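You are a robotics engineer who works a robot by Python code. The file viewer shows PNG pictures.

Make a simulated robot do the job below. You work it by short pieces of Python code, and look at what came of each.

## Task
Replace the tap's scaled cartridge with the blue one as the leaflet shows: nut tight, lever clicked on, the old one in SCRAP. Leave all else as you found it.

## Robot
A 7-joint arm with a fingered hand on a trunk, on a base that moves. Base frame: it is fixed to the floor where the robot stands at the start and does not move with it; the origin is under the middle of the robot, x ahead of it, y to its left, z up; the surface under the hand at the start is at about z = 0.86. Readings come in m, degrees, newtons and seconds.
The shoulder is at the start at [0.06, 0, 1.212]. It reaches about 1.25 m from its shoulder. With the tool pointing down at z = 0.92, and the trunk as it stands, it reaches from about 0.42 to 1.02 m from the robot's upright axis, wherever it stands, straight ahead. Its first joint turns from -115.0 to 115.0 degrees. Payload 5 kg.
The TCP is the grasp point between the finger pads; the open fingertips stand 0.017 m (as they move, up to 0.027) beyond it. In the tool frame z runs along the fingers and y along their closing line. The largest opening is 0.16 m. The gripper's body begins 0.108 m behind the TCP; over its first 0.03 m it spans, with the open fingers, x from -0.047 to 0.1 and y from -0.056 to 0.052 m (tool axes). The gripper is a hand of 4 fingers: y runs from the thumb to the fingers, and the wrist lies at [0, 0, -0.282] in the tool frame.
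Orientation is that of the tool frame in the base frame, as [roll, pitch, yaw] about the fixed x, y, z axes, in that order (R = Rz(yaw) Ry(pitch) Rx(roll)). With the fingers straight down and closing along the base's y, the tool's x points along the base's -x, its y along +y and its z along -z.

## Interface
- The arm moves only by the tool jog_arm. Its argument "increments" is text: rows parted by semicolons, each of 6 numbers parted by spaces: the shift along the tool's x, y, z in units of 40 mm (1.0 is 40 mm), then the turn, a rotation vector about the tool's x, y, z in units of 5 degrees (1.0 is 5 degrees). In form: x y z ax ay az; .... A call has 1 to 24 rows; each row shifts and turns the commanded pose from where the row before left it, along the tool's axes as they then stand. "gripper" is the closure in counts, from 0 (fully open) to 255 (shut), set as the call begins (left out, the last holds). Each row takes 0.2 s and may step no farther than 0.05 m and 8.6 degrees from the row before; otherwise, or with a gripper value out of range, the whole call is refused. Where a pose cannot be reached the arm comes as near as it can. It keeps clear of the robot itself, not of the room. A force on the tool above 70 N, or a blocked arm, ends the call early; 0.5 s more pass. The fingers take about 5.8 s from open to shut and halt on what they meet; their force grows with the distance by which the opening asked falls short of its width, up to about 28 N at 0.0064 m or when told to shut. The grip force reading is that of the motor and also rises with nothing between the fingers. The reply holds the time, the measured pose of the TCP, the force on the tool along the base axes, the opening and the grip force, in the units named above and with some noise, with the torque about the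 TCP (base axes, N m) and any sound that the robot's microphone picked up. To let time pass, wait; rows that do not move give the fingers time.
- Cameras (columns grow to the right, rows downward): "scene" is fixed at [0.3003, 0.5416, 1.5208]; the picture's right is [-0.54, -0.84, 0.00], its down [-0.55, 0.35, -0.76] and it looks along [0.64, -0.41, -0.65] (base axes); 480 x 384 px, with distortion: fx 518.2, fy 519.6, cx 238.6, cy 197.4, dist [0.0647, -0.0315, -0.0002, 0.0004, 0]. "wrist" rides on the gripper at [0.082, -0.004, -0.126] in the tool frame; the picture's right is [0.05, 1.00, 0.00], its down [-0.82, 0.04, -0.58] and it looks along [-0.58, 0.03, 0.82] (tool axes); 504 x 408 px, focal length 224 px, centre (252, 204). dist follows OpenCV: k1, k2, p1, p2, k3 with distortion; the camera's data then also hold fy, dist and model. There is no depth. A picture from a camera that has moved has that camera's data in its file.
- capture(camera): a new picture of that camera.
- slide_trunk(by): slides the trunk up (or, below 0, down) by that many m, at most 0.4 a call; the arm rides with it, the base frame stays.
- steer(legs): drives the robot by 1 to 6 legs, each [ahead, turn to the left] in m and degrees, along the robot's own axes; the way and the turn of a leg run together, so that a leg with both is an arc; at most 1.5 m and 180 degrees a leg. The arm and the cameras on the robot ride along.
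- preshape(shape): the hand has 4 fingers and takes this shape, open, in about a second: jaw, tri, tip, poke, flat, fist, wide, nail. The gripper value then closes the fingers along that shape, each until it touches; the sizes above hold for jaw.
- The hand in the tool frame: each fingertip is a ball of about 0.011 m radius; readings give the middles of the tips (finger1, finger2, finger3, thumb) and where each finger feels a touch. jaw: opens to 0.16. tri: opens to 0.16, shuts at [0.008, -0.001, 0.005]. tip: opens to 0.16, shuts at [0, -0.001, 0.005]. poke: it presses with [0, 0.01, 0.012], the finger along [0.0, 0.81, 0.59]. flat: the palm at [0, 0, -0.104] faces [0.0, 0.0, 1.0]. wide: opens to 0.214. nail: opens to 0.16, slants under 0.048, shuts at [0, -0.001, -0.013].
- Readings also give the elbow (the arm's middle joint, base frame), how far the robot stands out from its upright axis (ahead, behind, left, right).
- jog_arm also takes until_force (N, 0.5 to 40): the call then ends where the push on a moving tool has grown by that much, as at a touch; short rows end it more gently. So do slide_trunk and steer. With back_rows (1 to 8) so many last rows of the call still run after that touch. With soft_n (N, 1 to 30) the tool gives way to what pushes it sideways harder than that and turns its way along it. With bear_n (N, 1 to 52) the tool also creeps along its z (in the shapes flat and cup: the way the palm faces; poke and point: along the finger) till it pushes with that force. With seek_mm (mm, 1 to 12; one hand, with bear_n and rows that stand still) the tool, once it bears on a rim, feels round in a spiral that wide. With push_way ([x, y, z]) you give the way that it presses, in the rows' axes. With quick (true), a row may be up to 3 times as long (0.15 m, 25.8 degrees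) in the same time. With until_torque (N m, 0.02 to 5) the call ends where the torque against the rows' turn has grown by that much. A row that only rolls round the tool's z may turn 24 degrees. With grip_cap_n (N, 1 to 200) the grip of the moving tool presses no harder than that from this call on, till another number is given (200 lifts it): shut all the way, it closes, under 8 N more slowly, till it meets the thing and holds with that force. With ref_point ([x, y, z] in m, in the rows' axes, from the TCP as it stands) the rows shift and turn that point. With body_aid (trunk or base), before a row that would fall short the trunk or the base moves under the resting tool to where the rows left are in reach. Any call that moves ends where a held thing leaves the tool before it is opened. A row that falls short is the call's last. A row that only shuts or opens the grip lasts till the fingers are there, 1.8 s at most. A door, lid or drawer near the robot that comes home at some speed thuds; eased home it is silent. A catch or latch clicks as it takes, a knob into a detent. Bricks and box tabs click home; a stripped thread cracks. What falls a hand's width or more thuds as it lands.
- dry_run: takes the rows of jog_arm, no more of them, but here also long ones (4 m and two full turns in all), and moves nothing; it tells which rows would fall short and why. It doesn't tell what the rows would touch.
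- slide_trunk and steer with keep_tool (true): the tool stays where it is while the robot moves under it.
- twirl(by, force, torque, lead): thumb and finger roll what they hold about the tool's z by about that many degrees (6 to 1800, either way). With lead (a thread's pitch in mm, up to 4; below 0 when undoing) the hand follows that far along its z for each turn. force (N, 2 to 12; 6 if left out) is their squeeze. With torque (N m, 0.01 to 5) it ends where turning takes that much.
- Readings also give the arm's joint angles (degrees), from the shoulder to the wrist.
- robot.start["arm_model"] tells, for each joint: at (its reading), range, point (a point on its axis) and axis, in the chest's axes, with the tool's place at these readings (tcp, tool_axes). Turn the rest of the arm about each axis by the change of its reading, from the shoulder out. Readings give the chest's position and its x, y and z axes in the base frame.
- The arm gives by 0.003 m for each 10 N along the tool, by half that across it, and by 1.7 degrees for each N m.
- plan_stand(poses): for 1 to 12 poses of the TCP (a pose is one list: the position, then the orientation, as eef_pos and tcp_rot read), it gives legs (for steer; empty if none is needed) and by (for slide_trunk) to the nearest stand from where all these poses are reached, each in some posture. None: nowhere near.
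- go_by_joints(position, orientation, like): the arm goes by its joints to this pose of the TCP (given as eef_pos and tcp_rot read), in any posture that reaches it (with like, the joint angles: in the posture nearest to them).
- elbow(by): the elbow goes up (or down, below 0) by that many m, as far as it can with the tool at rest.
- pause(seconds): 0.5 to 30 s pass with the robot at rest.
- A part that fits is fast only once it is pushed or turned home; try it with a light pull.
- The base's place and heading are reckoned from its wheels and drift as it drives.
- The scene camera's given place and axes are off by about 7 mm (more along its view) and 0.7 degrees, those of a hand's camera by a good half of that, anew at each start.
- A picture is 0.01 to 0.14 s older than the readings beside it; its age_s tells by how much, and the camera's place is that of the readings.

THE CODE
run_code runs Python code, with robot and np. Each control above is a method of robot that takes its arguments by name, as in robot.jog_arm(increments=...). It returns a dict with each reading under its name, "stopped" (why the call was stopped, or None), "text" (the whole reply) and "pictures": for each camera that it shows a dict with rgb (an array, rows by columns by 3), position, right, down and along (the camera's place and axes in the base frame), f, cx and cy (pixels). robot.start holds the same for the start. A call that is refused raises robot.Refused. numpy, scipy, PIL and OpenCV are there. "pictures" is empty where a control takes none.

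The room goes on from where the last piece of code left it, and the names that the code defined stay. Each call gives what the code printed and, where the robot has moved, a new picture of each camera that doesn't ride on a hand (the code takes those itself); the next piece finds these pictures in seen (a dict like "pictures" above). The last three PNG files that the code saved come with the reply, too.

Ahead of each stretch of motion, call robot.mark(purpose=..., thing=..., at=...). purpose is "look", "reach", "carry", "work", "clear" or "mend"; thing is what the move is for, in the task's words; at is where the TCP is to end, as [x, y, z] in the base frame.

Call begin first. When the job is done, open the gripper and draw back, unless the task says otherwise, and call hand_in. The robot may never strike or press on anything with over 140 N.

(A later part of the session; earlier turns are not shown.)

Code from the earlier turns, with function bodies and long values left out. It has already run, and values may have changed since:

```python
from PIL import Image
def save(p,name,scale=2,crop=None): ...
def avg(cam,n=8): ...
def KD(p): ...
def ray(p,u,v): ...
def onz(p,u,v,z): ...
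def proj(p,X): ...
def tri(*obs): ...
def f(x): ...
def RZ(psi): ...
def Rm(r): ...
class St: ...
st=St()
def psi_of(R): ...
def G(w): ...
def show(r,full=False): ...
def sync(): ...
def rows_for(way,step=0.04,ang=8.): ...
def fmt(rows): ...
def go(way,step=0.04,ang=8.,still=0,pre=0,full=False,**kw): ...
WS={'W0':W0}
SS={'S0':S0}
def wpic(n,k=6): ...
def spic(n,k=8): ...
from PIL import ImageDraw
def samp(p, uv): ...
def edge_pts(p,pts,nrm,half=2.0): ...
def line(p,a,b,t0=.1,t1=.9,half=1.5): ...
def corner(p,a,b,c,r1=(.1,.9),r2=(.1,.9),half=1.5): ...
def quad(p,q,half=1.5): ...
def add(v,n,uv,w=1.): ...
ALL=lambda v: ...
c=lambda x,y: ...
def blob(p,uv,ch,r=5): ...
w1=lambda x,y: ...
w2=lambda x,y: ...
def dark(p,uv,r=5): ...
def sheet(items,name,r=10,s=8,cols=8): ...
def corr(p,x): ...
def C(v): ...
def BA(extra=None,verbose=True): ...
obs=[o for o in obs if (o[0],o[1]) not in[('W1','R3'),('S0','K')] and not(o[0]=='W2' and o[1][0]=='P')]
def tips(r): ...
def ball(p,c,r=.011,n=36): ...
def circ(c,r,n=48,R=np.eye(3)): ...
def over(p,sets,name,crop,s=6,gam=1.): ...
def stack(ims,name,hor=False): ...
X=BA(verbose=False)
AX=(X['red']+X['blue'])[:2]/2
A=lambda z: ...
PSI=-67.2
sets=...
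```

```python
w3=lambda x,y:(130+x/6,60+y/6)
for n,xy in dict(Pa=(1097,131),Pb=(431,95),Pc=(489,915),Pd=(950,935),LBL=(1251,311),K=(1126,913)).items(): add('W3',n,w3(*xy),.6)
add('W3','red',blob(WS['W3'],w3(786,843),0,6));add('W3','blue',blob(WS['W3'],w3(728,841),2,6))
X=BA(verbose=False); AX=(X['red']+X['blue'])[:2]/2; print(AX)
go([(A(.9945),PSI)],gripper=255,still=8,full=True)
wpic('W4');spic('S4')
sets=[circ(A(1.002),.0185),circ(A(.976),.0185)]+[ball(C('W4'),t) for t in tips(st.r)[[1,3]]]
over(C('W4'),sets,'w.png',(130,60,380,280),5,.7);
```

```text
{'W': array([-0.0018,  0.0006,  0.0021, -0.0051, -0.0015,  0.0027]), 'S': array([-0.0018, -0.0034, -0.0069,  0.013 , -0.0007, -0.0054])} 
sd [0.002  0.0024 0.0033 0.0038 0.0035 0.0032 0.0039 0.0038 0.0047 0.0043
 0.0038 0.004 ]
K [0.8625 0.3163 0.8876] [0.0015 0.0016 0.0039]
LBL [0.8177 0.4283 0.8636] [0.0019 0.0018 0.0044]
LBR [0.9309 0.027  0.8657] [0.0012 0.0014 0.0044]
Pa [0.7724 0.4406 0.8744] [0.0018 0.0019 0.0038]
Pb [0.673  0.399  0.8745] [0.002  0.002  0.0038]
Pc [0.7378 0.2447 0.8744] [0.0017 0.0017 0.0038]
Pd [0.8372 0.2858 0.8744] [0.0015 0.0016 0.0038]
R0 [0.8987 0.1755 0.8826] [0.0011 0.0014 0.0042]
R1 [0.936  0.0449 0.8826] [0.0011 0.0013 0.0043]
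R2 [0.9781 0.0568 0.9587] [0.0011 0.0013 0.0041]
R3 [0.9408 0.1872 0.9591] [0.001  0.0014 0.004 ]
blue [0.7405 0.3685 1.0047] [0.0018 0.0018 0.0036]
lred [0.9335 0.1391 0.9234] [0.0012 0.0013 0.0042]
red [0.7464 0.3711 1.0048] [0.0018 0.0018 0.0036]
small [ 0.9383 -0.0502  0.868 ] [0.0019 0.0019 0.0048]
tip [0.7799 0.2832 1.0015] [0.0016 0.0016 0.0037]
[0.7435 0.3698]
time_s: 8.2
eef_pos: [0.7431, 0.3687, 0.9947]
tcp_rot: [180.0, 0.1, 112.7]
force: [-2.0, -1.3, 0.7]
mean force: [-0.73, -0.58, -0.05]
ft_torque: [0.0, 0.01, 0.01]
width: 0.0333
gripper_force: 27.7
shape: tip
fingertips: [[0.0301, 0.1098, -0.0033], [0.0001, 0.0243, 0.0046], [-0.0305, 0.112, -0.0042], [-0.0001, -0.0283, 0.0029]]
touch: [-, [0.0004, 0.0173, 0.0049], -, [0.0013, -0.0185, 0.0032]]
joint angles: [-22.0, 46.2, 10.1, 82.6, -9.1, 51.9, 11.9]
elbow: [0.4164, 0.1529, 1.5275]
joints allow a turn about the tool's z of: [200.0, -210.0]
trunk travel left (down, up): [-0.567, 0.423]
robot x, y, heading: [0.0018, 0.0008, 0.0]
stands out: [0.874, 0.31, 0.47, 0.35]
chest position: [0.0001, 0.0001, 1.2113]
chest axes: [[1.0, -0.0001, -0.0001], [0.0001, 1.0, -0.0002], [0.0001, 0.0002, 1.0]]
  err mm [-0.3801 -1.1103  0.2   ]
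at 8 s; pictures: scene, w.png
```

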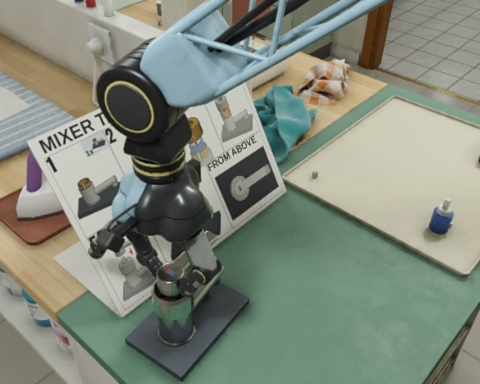

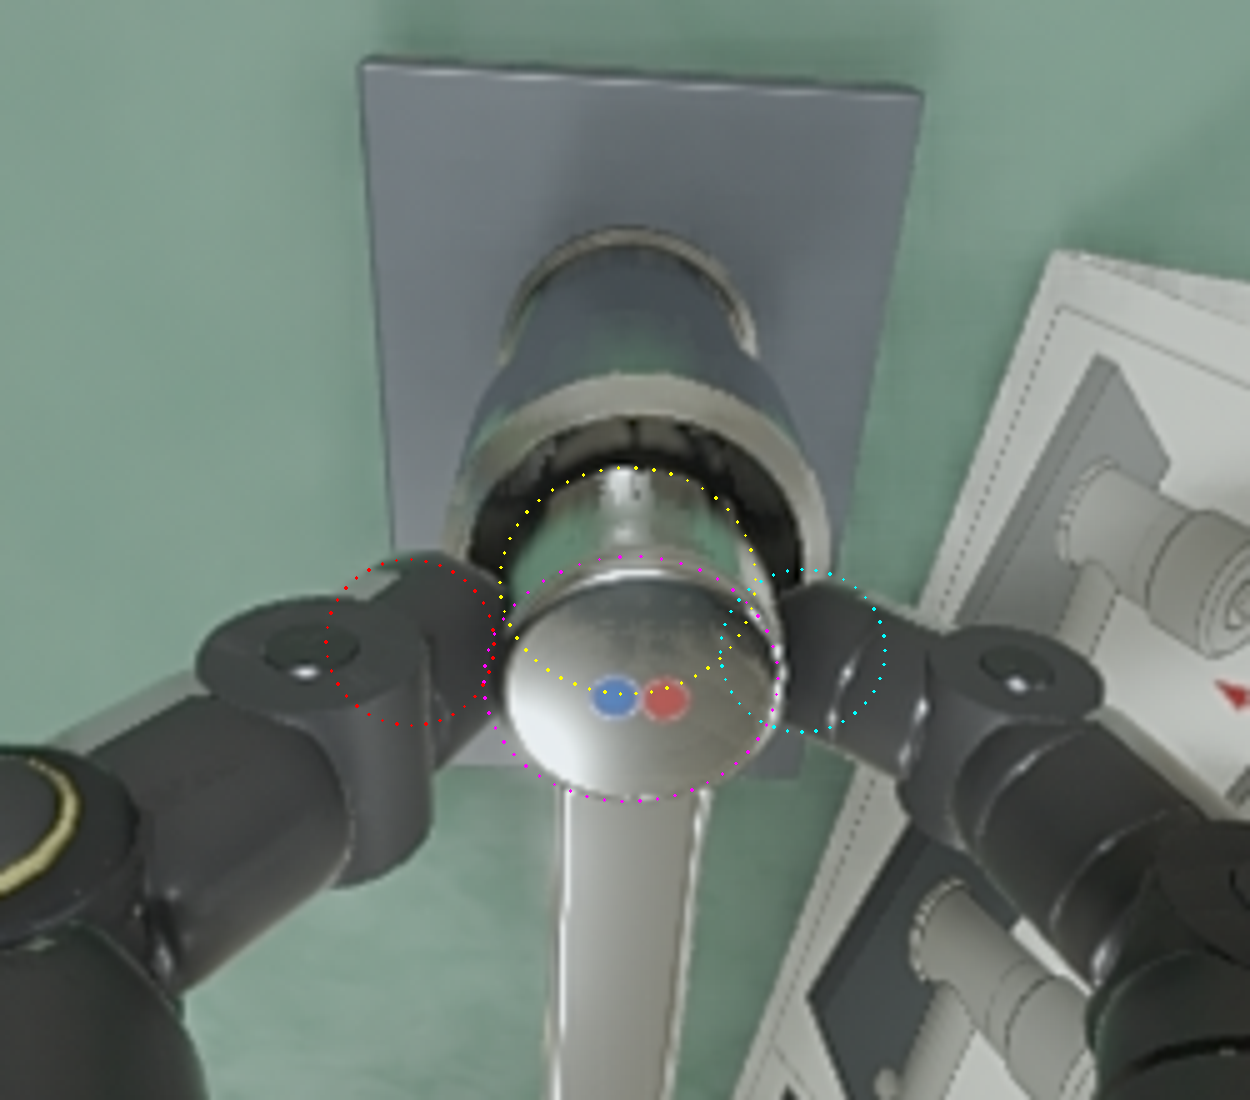

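```python
LEV0=dict(P=st.P.copy(),r=st.r)
robot.mark(purpose='work',thing='lever',at=A(1.04).tolist())
go([(A(1.0085),PSI,.004)],until_force=38,still=2)
wpic('W5');spic('S5')
stack([over(C('W5'),[],None,(170,60,340,280),5,.7),over(C('S5'),[circ(A(.876),.028)],None,(110,220,270,384),6,.7)],'w.png',True)
```

```text
time_s: 9.5 | eef_pos: [0.7441, 0.369, 1.0089] | tcp_rot: [180.0, 0.0, 112.7] | force: [0.0, 0.0, -0.5] | mean force: [-0.24, -0.95, -0.95] | ft_torque: [0.01, -0.04, 0.0] | width: 0.0323 | gripper_force: 27.7 | fingertips: [[0.0297, 0.0949, 0.004], [0.0001, 0.0243, 0.0046], [-0.0296, 0.0954, 0.003], [0.0002, -0.0273, 0.0038]] | touch: [-, [0.0016, 0.0183, 0.0048], -, [0.0026, -0.0179, 0.0038]] | joint angles: [-21.9, 45.4, 10.2, 82.2, -8.9, 53.2, 11.7] | joints allow a turn about the tool's z of: [200.0, -210.0] | heard: pop | psi -67.3 | stopped None
  err mm [ 0.6199 -0.8103  0.4   ]
at 10 s; pictures: scene, w.png
```

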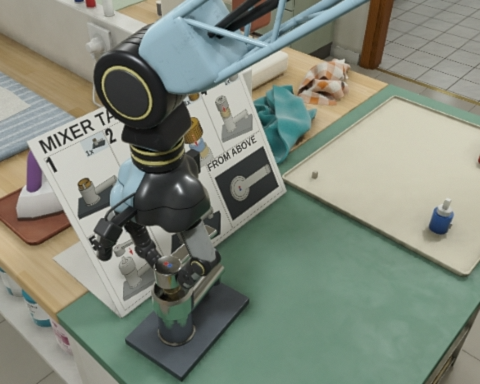

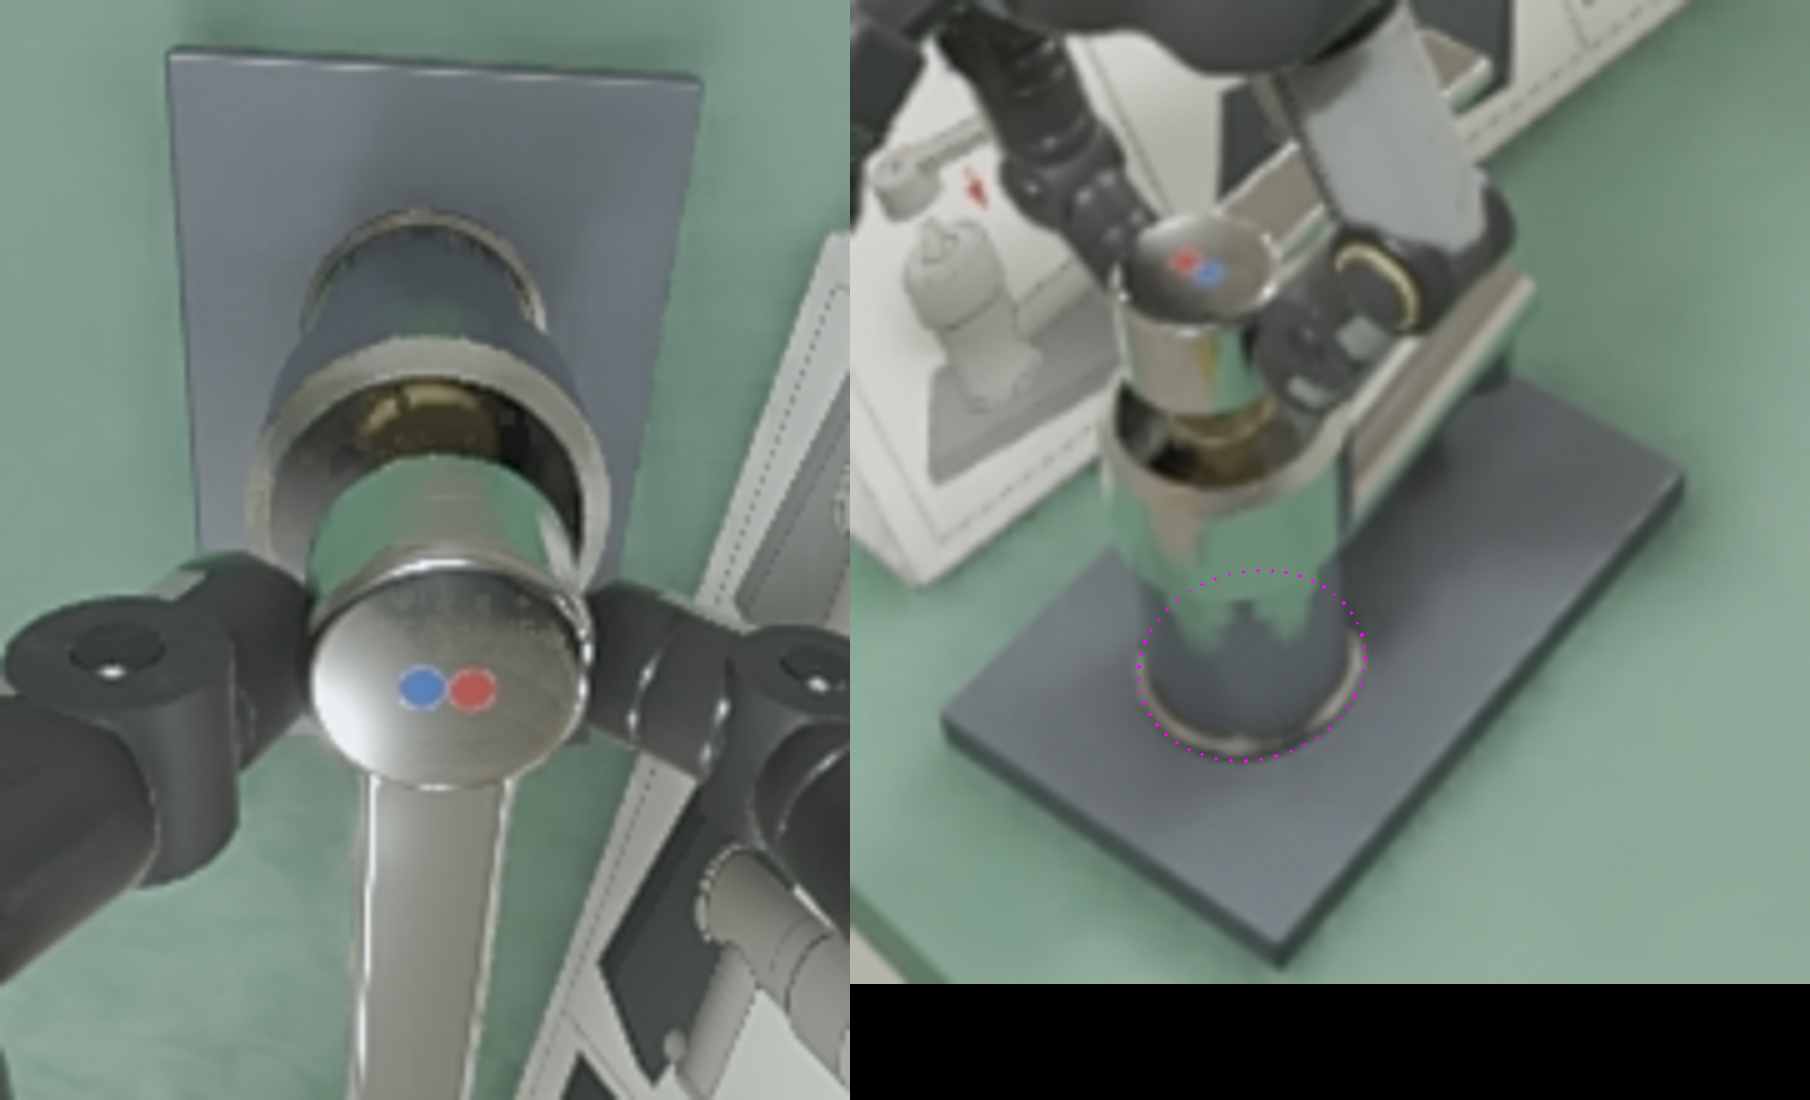

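```python
ea=np.array([np.cos(np.radians(PSI)),np.sin(np.radians(PSI)),0]);eb=np.array([-ea[1],ea[0],0])
AB=lambda a,b,z:A(z)+a*ea+b*eb
toab=lambda P:np.array([(P-A(0))@ea,(P-A(0))@eb,P[2]])
print('edge',toab(onz(C('W1'),105,0,.862)),toab(onz(C('W1'),86,218,.862)),toab(onz(C('W2'),2,0,.862)))
LP=AB(.05,-.21,.881);print(LP,proj(C('S0'),LP))
robot.mark(purpose='carry',thing='lever',at=LP.tolist())
go([(A(1.035),PSI,.014),(AB(.005,-.03,1.042),PSI),(AB(.025,-.12,1.02),PSI,.035),(AB(.045,-.195,.965),PSI,.035),(AB(.05,-.21,.925),PSI,.025)],still=2)
wpic('W6');spic('S6')
stack([over(C('W6'),[],None,(170,100,340,300),5,.7),over(C('S6'),[],None,(130,220,400,384),5,.7)],'w.png',True)
```

```text
edge [ 0.1181 -0.3228  0.862 ] [ 0.5042 -0.3686  0.862 ] [-0.0615 -0.2976  0.862 ]
[0.5693 0.2423 0.881 ] [[318.1768 377.7078]]
time_s: 12.2 | eef_pos: [0.5686, 0.2433, 0.9256] | tcp_rot: [179.9, 0.0, 112.7] | force: [0.4, -0.1, -0.9] | mean force: [0.17, -0.11, -1.76] | ft_torque: [0.01, -0.01, -0.04] | width: 0.0319 | gripper_force: 28.7 | fingertips: [[0.0303, 0.0939, 0.0058], [0.0001, 0.0243, 0.0046], [-0.0296, 0.0954, 0.003], [0.0003, -0.0276, 0.0042]] | touch: [-, [0.0007, 0.0187, 0.0048], -, [0.0024, -0.0184, 0.0039]] | joint angles: [-18.6, 34.7, 8.3, 119.0, -10.1, 26.9, 11.7] | joints allow a turn about the tool's z of: [230.0, -230.0] | psi -67.3 | stopped None
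  err mm [-0.6646  0.9611  0.6   ]
at 12 s; pictures: scene
```

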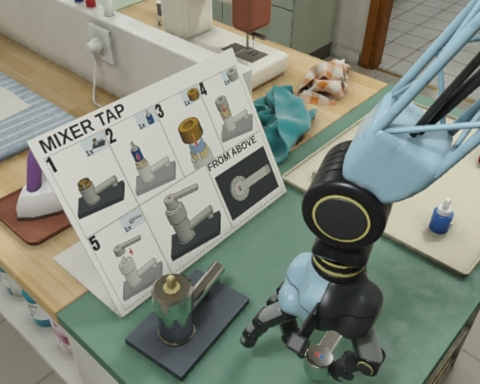

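View /workdir/runs/start0/w.png

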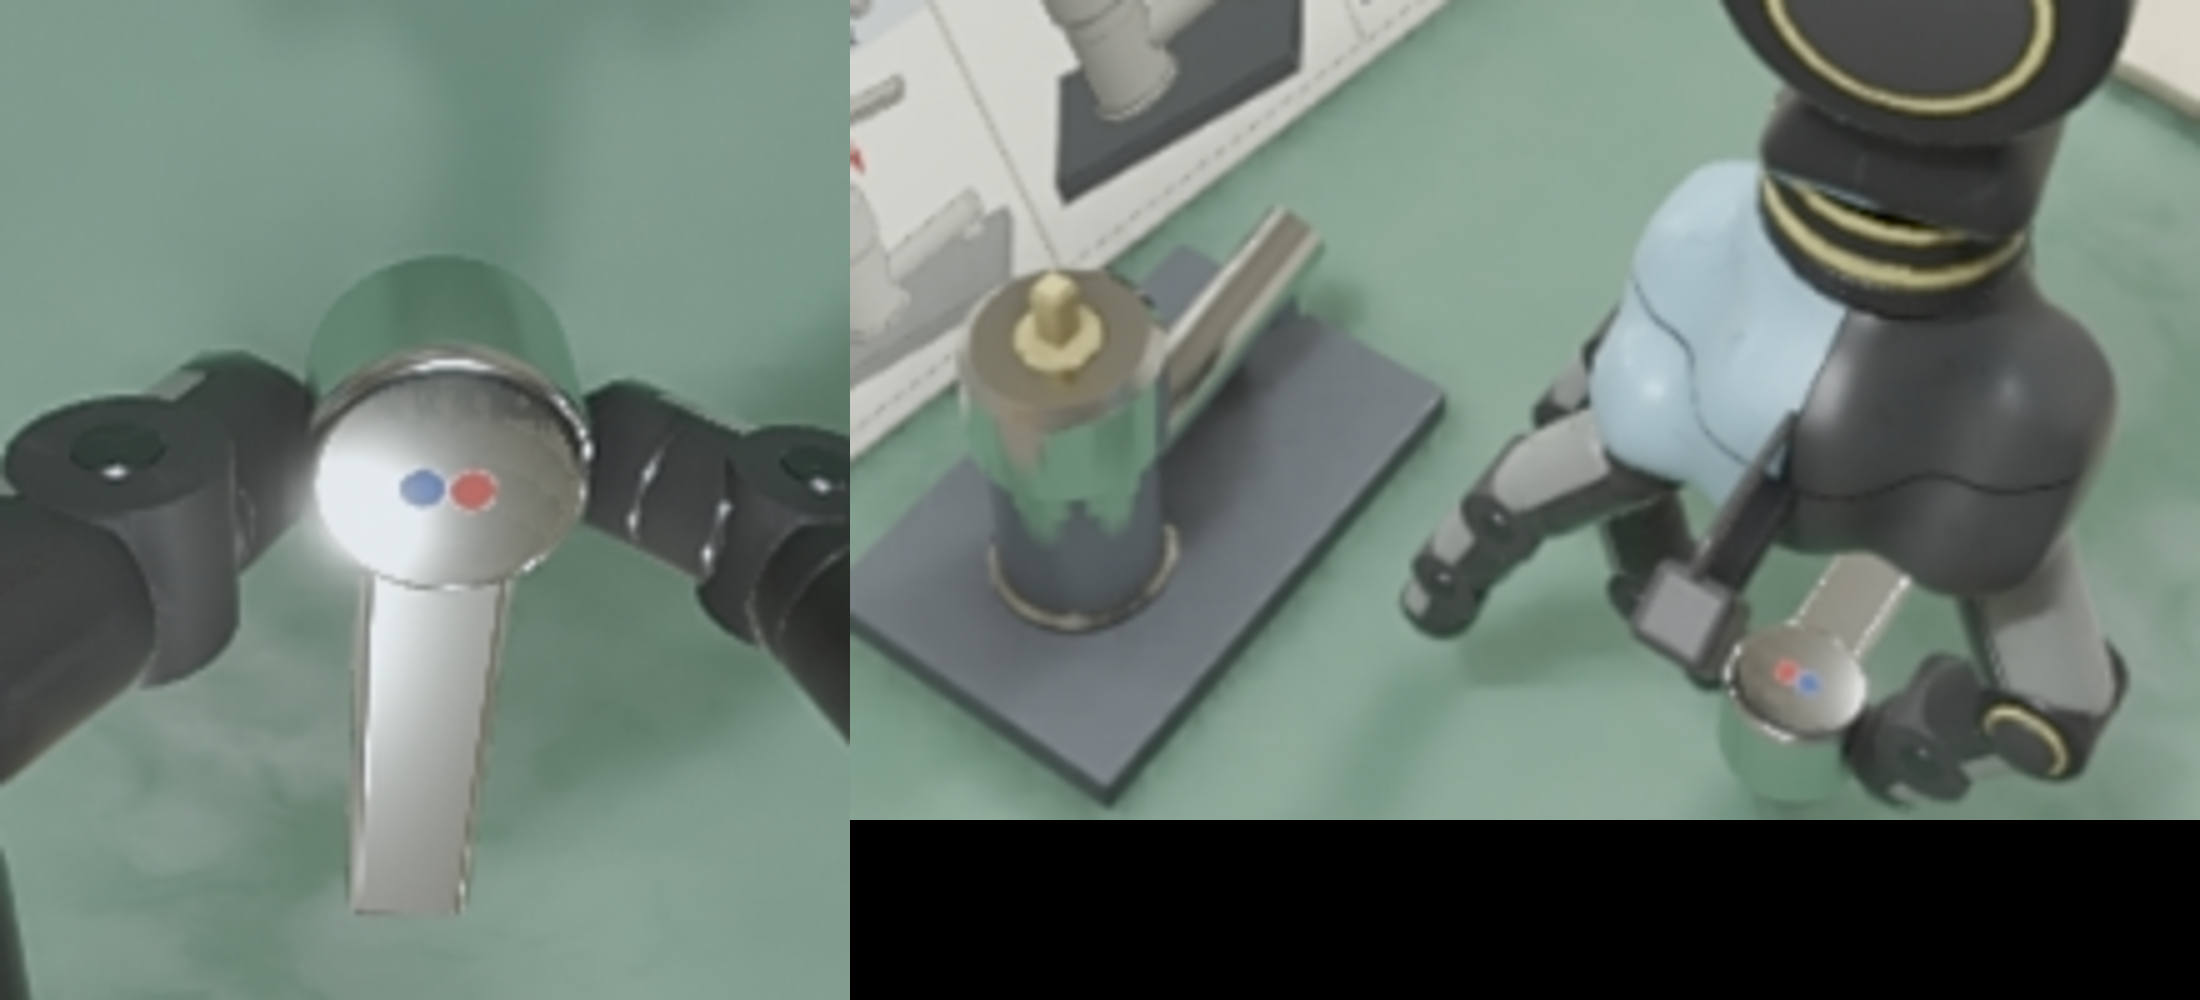

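```python
go([(AB(.05,-.21,.89),PSI,.02),(AB(.05,-.21,.874),PSI,.002)],until_force=3)
wpic('W7');spic('S7')
stack([over(C(v),[],None,(200,130,310,310),5,.7) for v in('W4','W6','W7')],'w.png',True)
```

```text
time_s: 15.7 | eef_pos: [0.5695, 0.2416, 0.8783] | tcp_rot: [-179.9, 0.0, 112.7] | force: [0.6, 0.2, 1.8] | ft_torque: [-0.02, 0.04, 0.03] | width: 0.0323 | gripper_force: 28.0 | fingertips: [[0.0303, 0.0939, 0.0058], [0.0001, 0.0243, 0.0046], [-0.0296, 0.0954, 0.003], [0.0004, -0.0265, 0.0027]] | touch: [-, [0.0009, 0.0171, 0.0047], -, [0.0026, -0.0195, 0.0053]] | joint angles: [-19.8, 39.6, 6.8, 118.5, -11.1, 22.5, 12.5] | joints allow a turn about the tool's z of: [230.0, -230.0] | stopped in row 10: the force on the tool changed by as much as was asked; the commanded pose now lies on the row's line, as far along as the tool got | psi -67.3 | stopped stopped in row 10: the force on the tool changed by as much as was asked; the commanded pose now lies on the row's line, as far along as the tool got
at 16 s; pictures: scene, w.png
```

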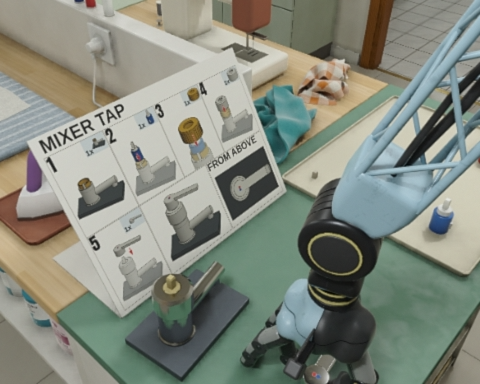

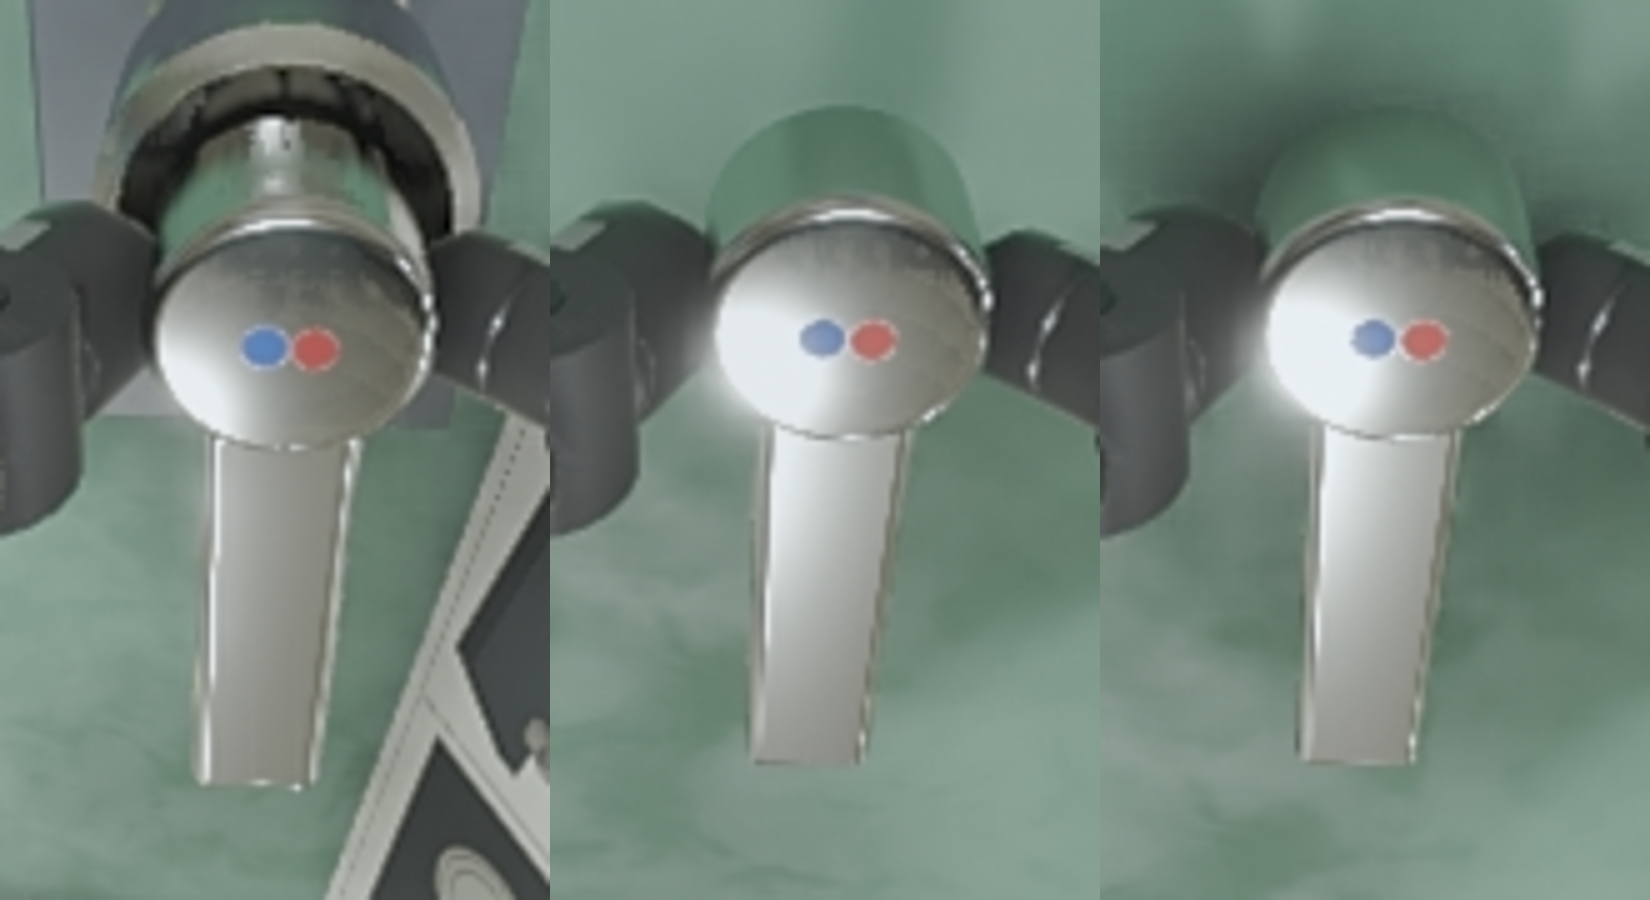

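```python
LEVP=st.P.copy()
robot.mark(purpose='clear',thing='lever',at=(LEVP+[0,0,.05]).tolist())
go([],gripper=G(.056),still=1)
wpic('W8');spic('S8')
stack([over(C(v),[],None,(180,130,330,310),5,.7) for v in('W7','W8')],'w.png',True)
```

```text
time_s: 17.3 | eef_pos: [0.5694, 0.2417, 0.8786] | tcp_rot: [179.9, 0.0, 112.7] | force: [0.3, -0.2, 1.1] | mean force: [-0.05, -0.14, 1.08] | ft_torque: [0.04, 0.01, 0.01] | width: 0.0576 | gripper_force: 0.2 | fingertips: [[0.0299, 0.1229, -0.0127], [0.0002, 0.0377, 0.0059], [-0.0308, 0.1228, -0.0132], [0.0, -0.0421, 0.004]] | touch: [-, [-0.0016, 0.0377, 0.019], -, -] | joint angles: [-19.9, 39.5, 6.7, 118.7, -11.1, 22.3, 12.6] | joints allow a turn about the tool's z of: [230.0, -230.0] | psi -67.3 | stopped None
  err mm [-0.1  0.1  0.3]
at 17 s; pictures: scene, w.png
```

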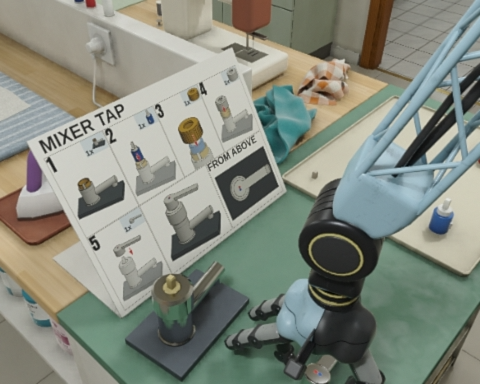

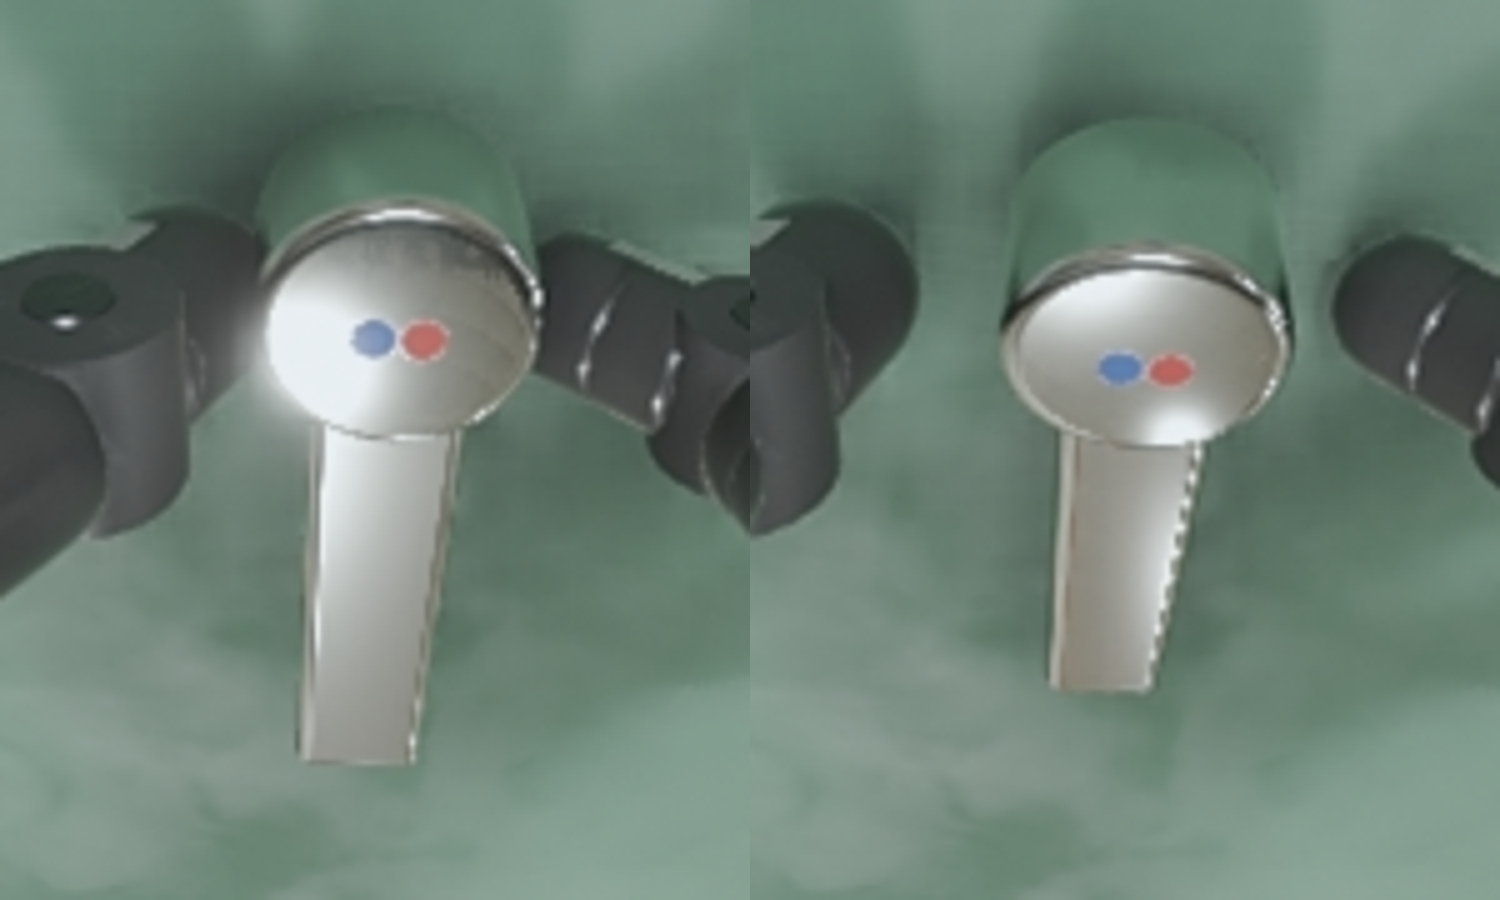

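```python
ex=lambda X:[(X['LBL'][2]-.861)/.001,(X['LBR'][2]-.861)/.0015]
X=BA(ex,verbose=False); AX=(X['red']+X['blue'])[:2]/2; print(AX)
Lp=np.array([X[k] for k in('R0','R1','R2','R3','LBL','LBR','K')]);Lc=Lp.mean(0);Ln=np.linalg.svd(Lp-Lc)[2][2];Ln*=-np.sign(Ln[0])
def leafclear(P,psi): return min((P+RZ(psi)@np.array([x,.125,-.014])-Lc)@Ln-.013 for x in(-.03,.03))
print([(z,psi,round(leafclear(A(z),psi),3)) for z in(.95,.96) for psi in(-20,-45,-67,-90,-120)])
robot.mark(purpose='reach',thing='cover',at=A(.961).tolist())
go([(LEVP+[0,0,.05],PSI,.025),(AB(.035,-.17,.99),PSI),(AB(.015,-.08,1.035),PSI),(A(1.025),PSI)],gripper=G(.082),still=1)
wpic('W9');spic('S9')
sets=[circ(A(.971),.024),circ(A(.966),.0285),circ(A(.936),.0285),circ(A(.874),.028)]
stack([over(C('W9'),sets,None,(205,90,305,220),8,.7),over(C('S6'),sets,None,(135,255,215,355),10,.7)],'w.png',True)
```

```text
{'W': array([-0.002 , -0.0009,  0.0044, -0.0031, -0.0015,  0.0029]), 'S': array([-0.0013, -0.0025, -0.0057,  0.0111, -0.0011, -0.0047])} 
sd [0.002  0.0017 0.0025 0.0031 0.0035 0.0032 0.0039 0.0035 0.0049 0.0037
 0.0038 0.0038]
K [0.8621 0.3165 0.8846] [0.0015 0.0016 0.0019]
LBL [0.8173 0.4286 0.8609] [0.0018 0.0019 0.001 ]
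LBR [0.9309 0.0267 0.8616] [0.0012 0.0014 0.0015]
Pa [0.7722 0.4409 0.8714] [0.0019 0.002  0.0016]
Pb [0.6726 0.3993 0.8714] [0.002  0.002  0.0016]
Pc [0.7373 0.245  0.8713] [0.0016 0.0017 0.0016]
Pd [0.8368 0.286  0.8713] [0.0015 0.0016 0.0016]
R0 [0.8986 0.1755 0.8789] [0.0011 0.0014 0.0016]
R1 [0.9359 0.0447 0.8787] [0.0011 0.0013 0.0017]
R2 [0.978  0.0565 0.9549] [0.0011 0.0013 0.0016]
R3 [0.9408 0.1871 0.9555] [0.001  0.0014 0.0016]
blue [0.7402 0.3686 1.002 ] [0.0018 0.0019 0.0018]
lred [0.9334 0.139  0.9197] [0.0012 0.0013 0.0017]
red [0.7461 0.3712 1.002 ] [0.0018 0.0019 0.0018]
small [ 0.9383 -0.0505  0.8639] [0.0019 0.0019 0.0025]
tip [0.7796 0.2833 0.9985] [0.0016 0.0017 0.0019]
[0.7432 0.3699]
[(0.95, -20, np.float64(0.029)), (0.95, -45, np.float64(0.006)), (0.95, -67, np.float64(0.002)), (0.95, -90, np.float64(0.002)), (0.95, -120, np.float64(0.019)), (0.96, -20, np.float64(0.034)), (0.96, -45, np.float64(0.011)), (0.96, -67, np.float64(0.007)), (0.96, -90, np.float64(0.007)), (0.96, -120, np.float64(0.024))]
time_s: 20.0 | eef_pos: [0.742, 0.3694, 1.0261] | tcp_rot: [180.0, 0.1, 112.7] | force: [-0.5, -0.3, 0.0] | ft_torque: [0.0, 0.03, 0.02] | width: 0.0804 | gripper_force: 0.1 | fingertips: [[0.0299, 0.1242, -0.0158], [0.0002, 0.0508, 0.0056], [-0.03, 0.1249, -0.0152], [0.0006, -0.053, 0.0044]] | joint angles: [-22.3, 44.1, 9.7, 82.1, -8.2, 54.5, 11.3] | joints allow a turn about the tool's z of: [200.0, -210.0] | psi -67.3 | stopped None
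  err mm [-1.1912 -0.4807  1.1   ]
at 20 s; pictures: scene, w.png
```

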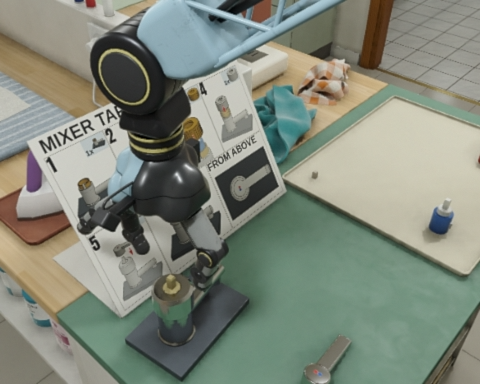

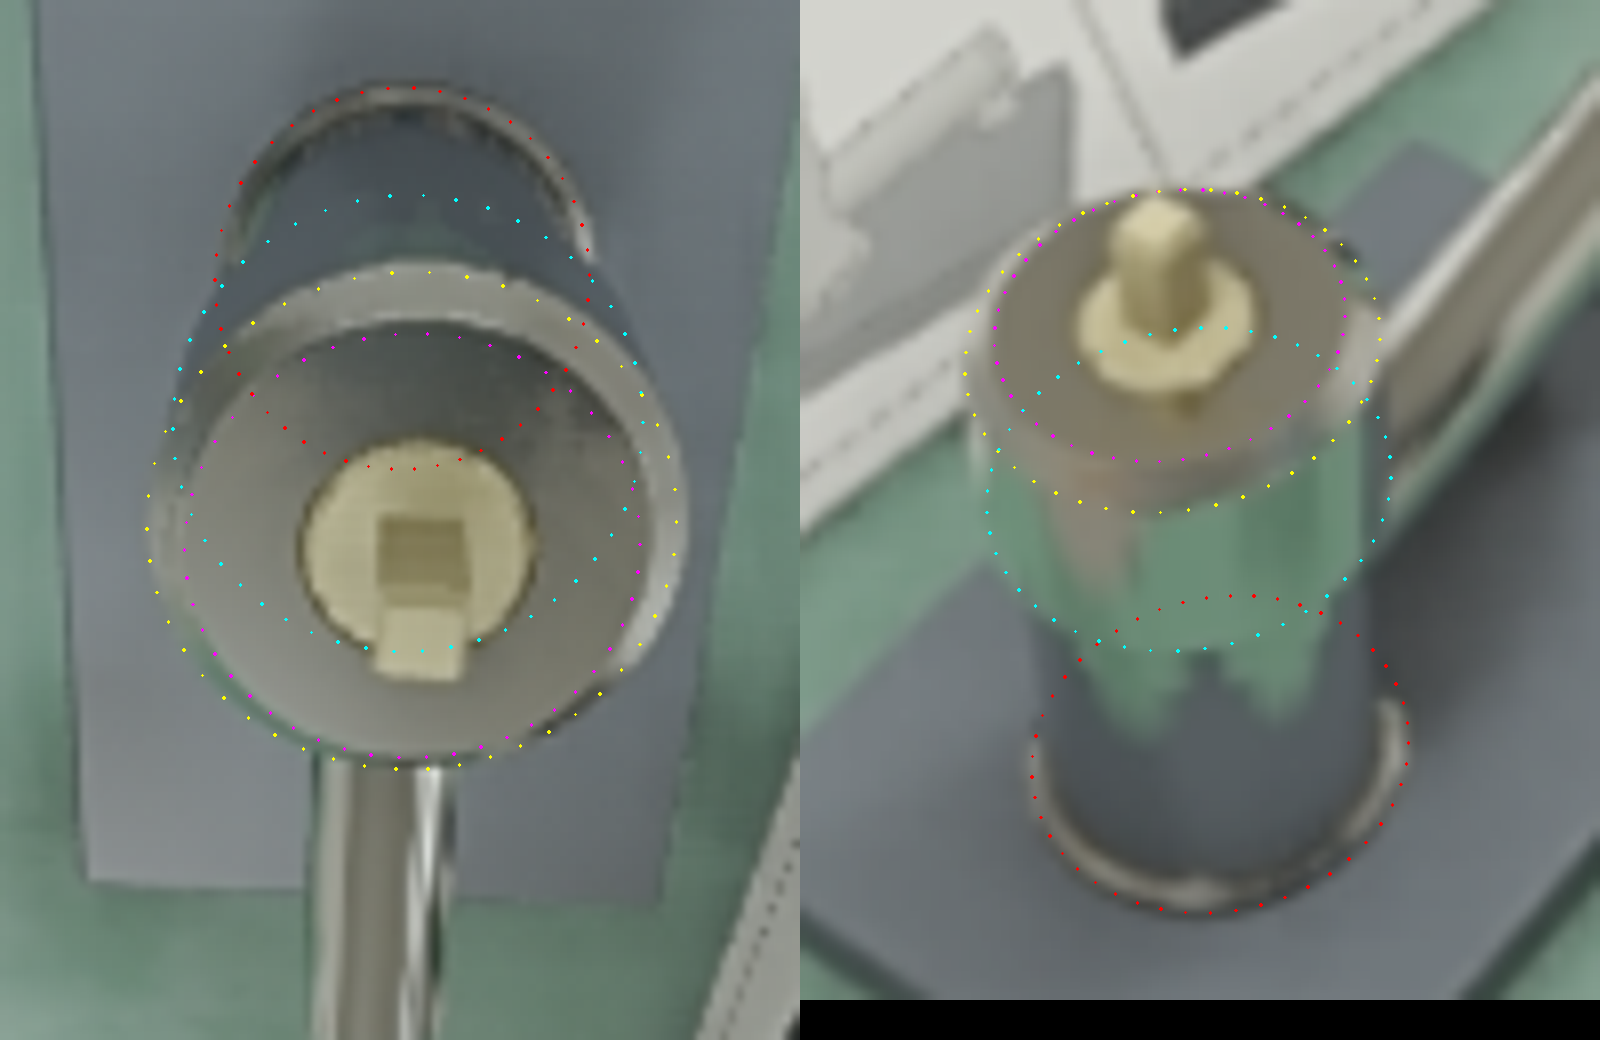

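```python
AX=np.array([.7437,.3700]); PS2=-25.
go([(A(.961),PS2,.012)])
go([],gripper=255,grip_cap_n=20,still=1)
COV0=dict(P=st.P.copy(),r=st.r)
wpic('W10');spic('S10')
sets=[circ(A(.971),.024),circ(A(.966),.0285),circ(A(.936),.0285),circ(A(.874),.028)]
over(C('W10'),sets,'w.png',(130,60,380,280),6,.7);
```

```text
time_s: 21.5 | eef_pos: [0.7446, 0.369, 0.9619] | tcp_rot: [179.9, -0.2, 155.1] | force: [0.2, -0.6, -0.5] | ft_torque: [0.04, 0.03, -0.03] | width: 0.0804 | gripper_force: 0.0 | fingertips: [[0.0299, 0.1242, -0.0158], [0.0002, 0.0508, 0.0056], [-0.03, 0.1249, -0.0152], [0.0006, -0.053, 0.0044]] | joint angles: [-16.7, 49.7, 18.5, 82.6, -18.1, 50.7, -24.5] | joints allow a turn about the tool's z of: [240.0, -170.0] | psi -24.9 | stopped None
  err mm [ 0.9 -1.   0.9]
time_s: 23.6 | eef_pos: [0.7445, 0.3693, 0.962] | tcp_rot: [180.0, -0.1, 154.9] | force: [0.0, -0.9, -0.2] | mean force: [0.03, 0.07, 0.05] | ft_torque: [0.0, -0.04, 0.03] | width: 0.0511 | gripper_force: 20.2 | fingertips: [[0.03, 0.1102, -0.0028], [0.0, 0.0364, 0.0059], [-0.0299, 0.1097, -0.0026], [-0.0003, -0.0384, 0.0046]] | touch: [-, [0.0005, 0.027, 0.0057], -, [0.001, -0.029, 0.0039]] | joint angles: [-16.7, 49.6, 18.5, 82.7, -18.1, 50.7, -24.3] | joints allow a turn about the tool's z of: [240.0, -170.0] | psi -25.1 | stopped None
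  err mm [ 0.8 -0.7  1. ]
at 24 s; pictures: scene, w.png
```

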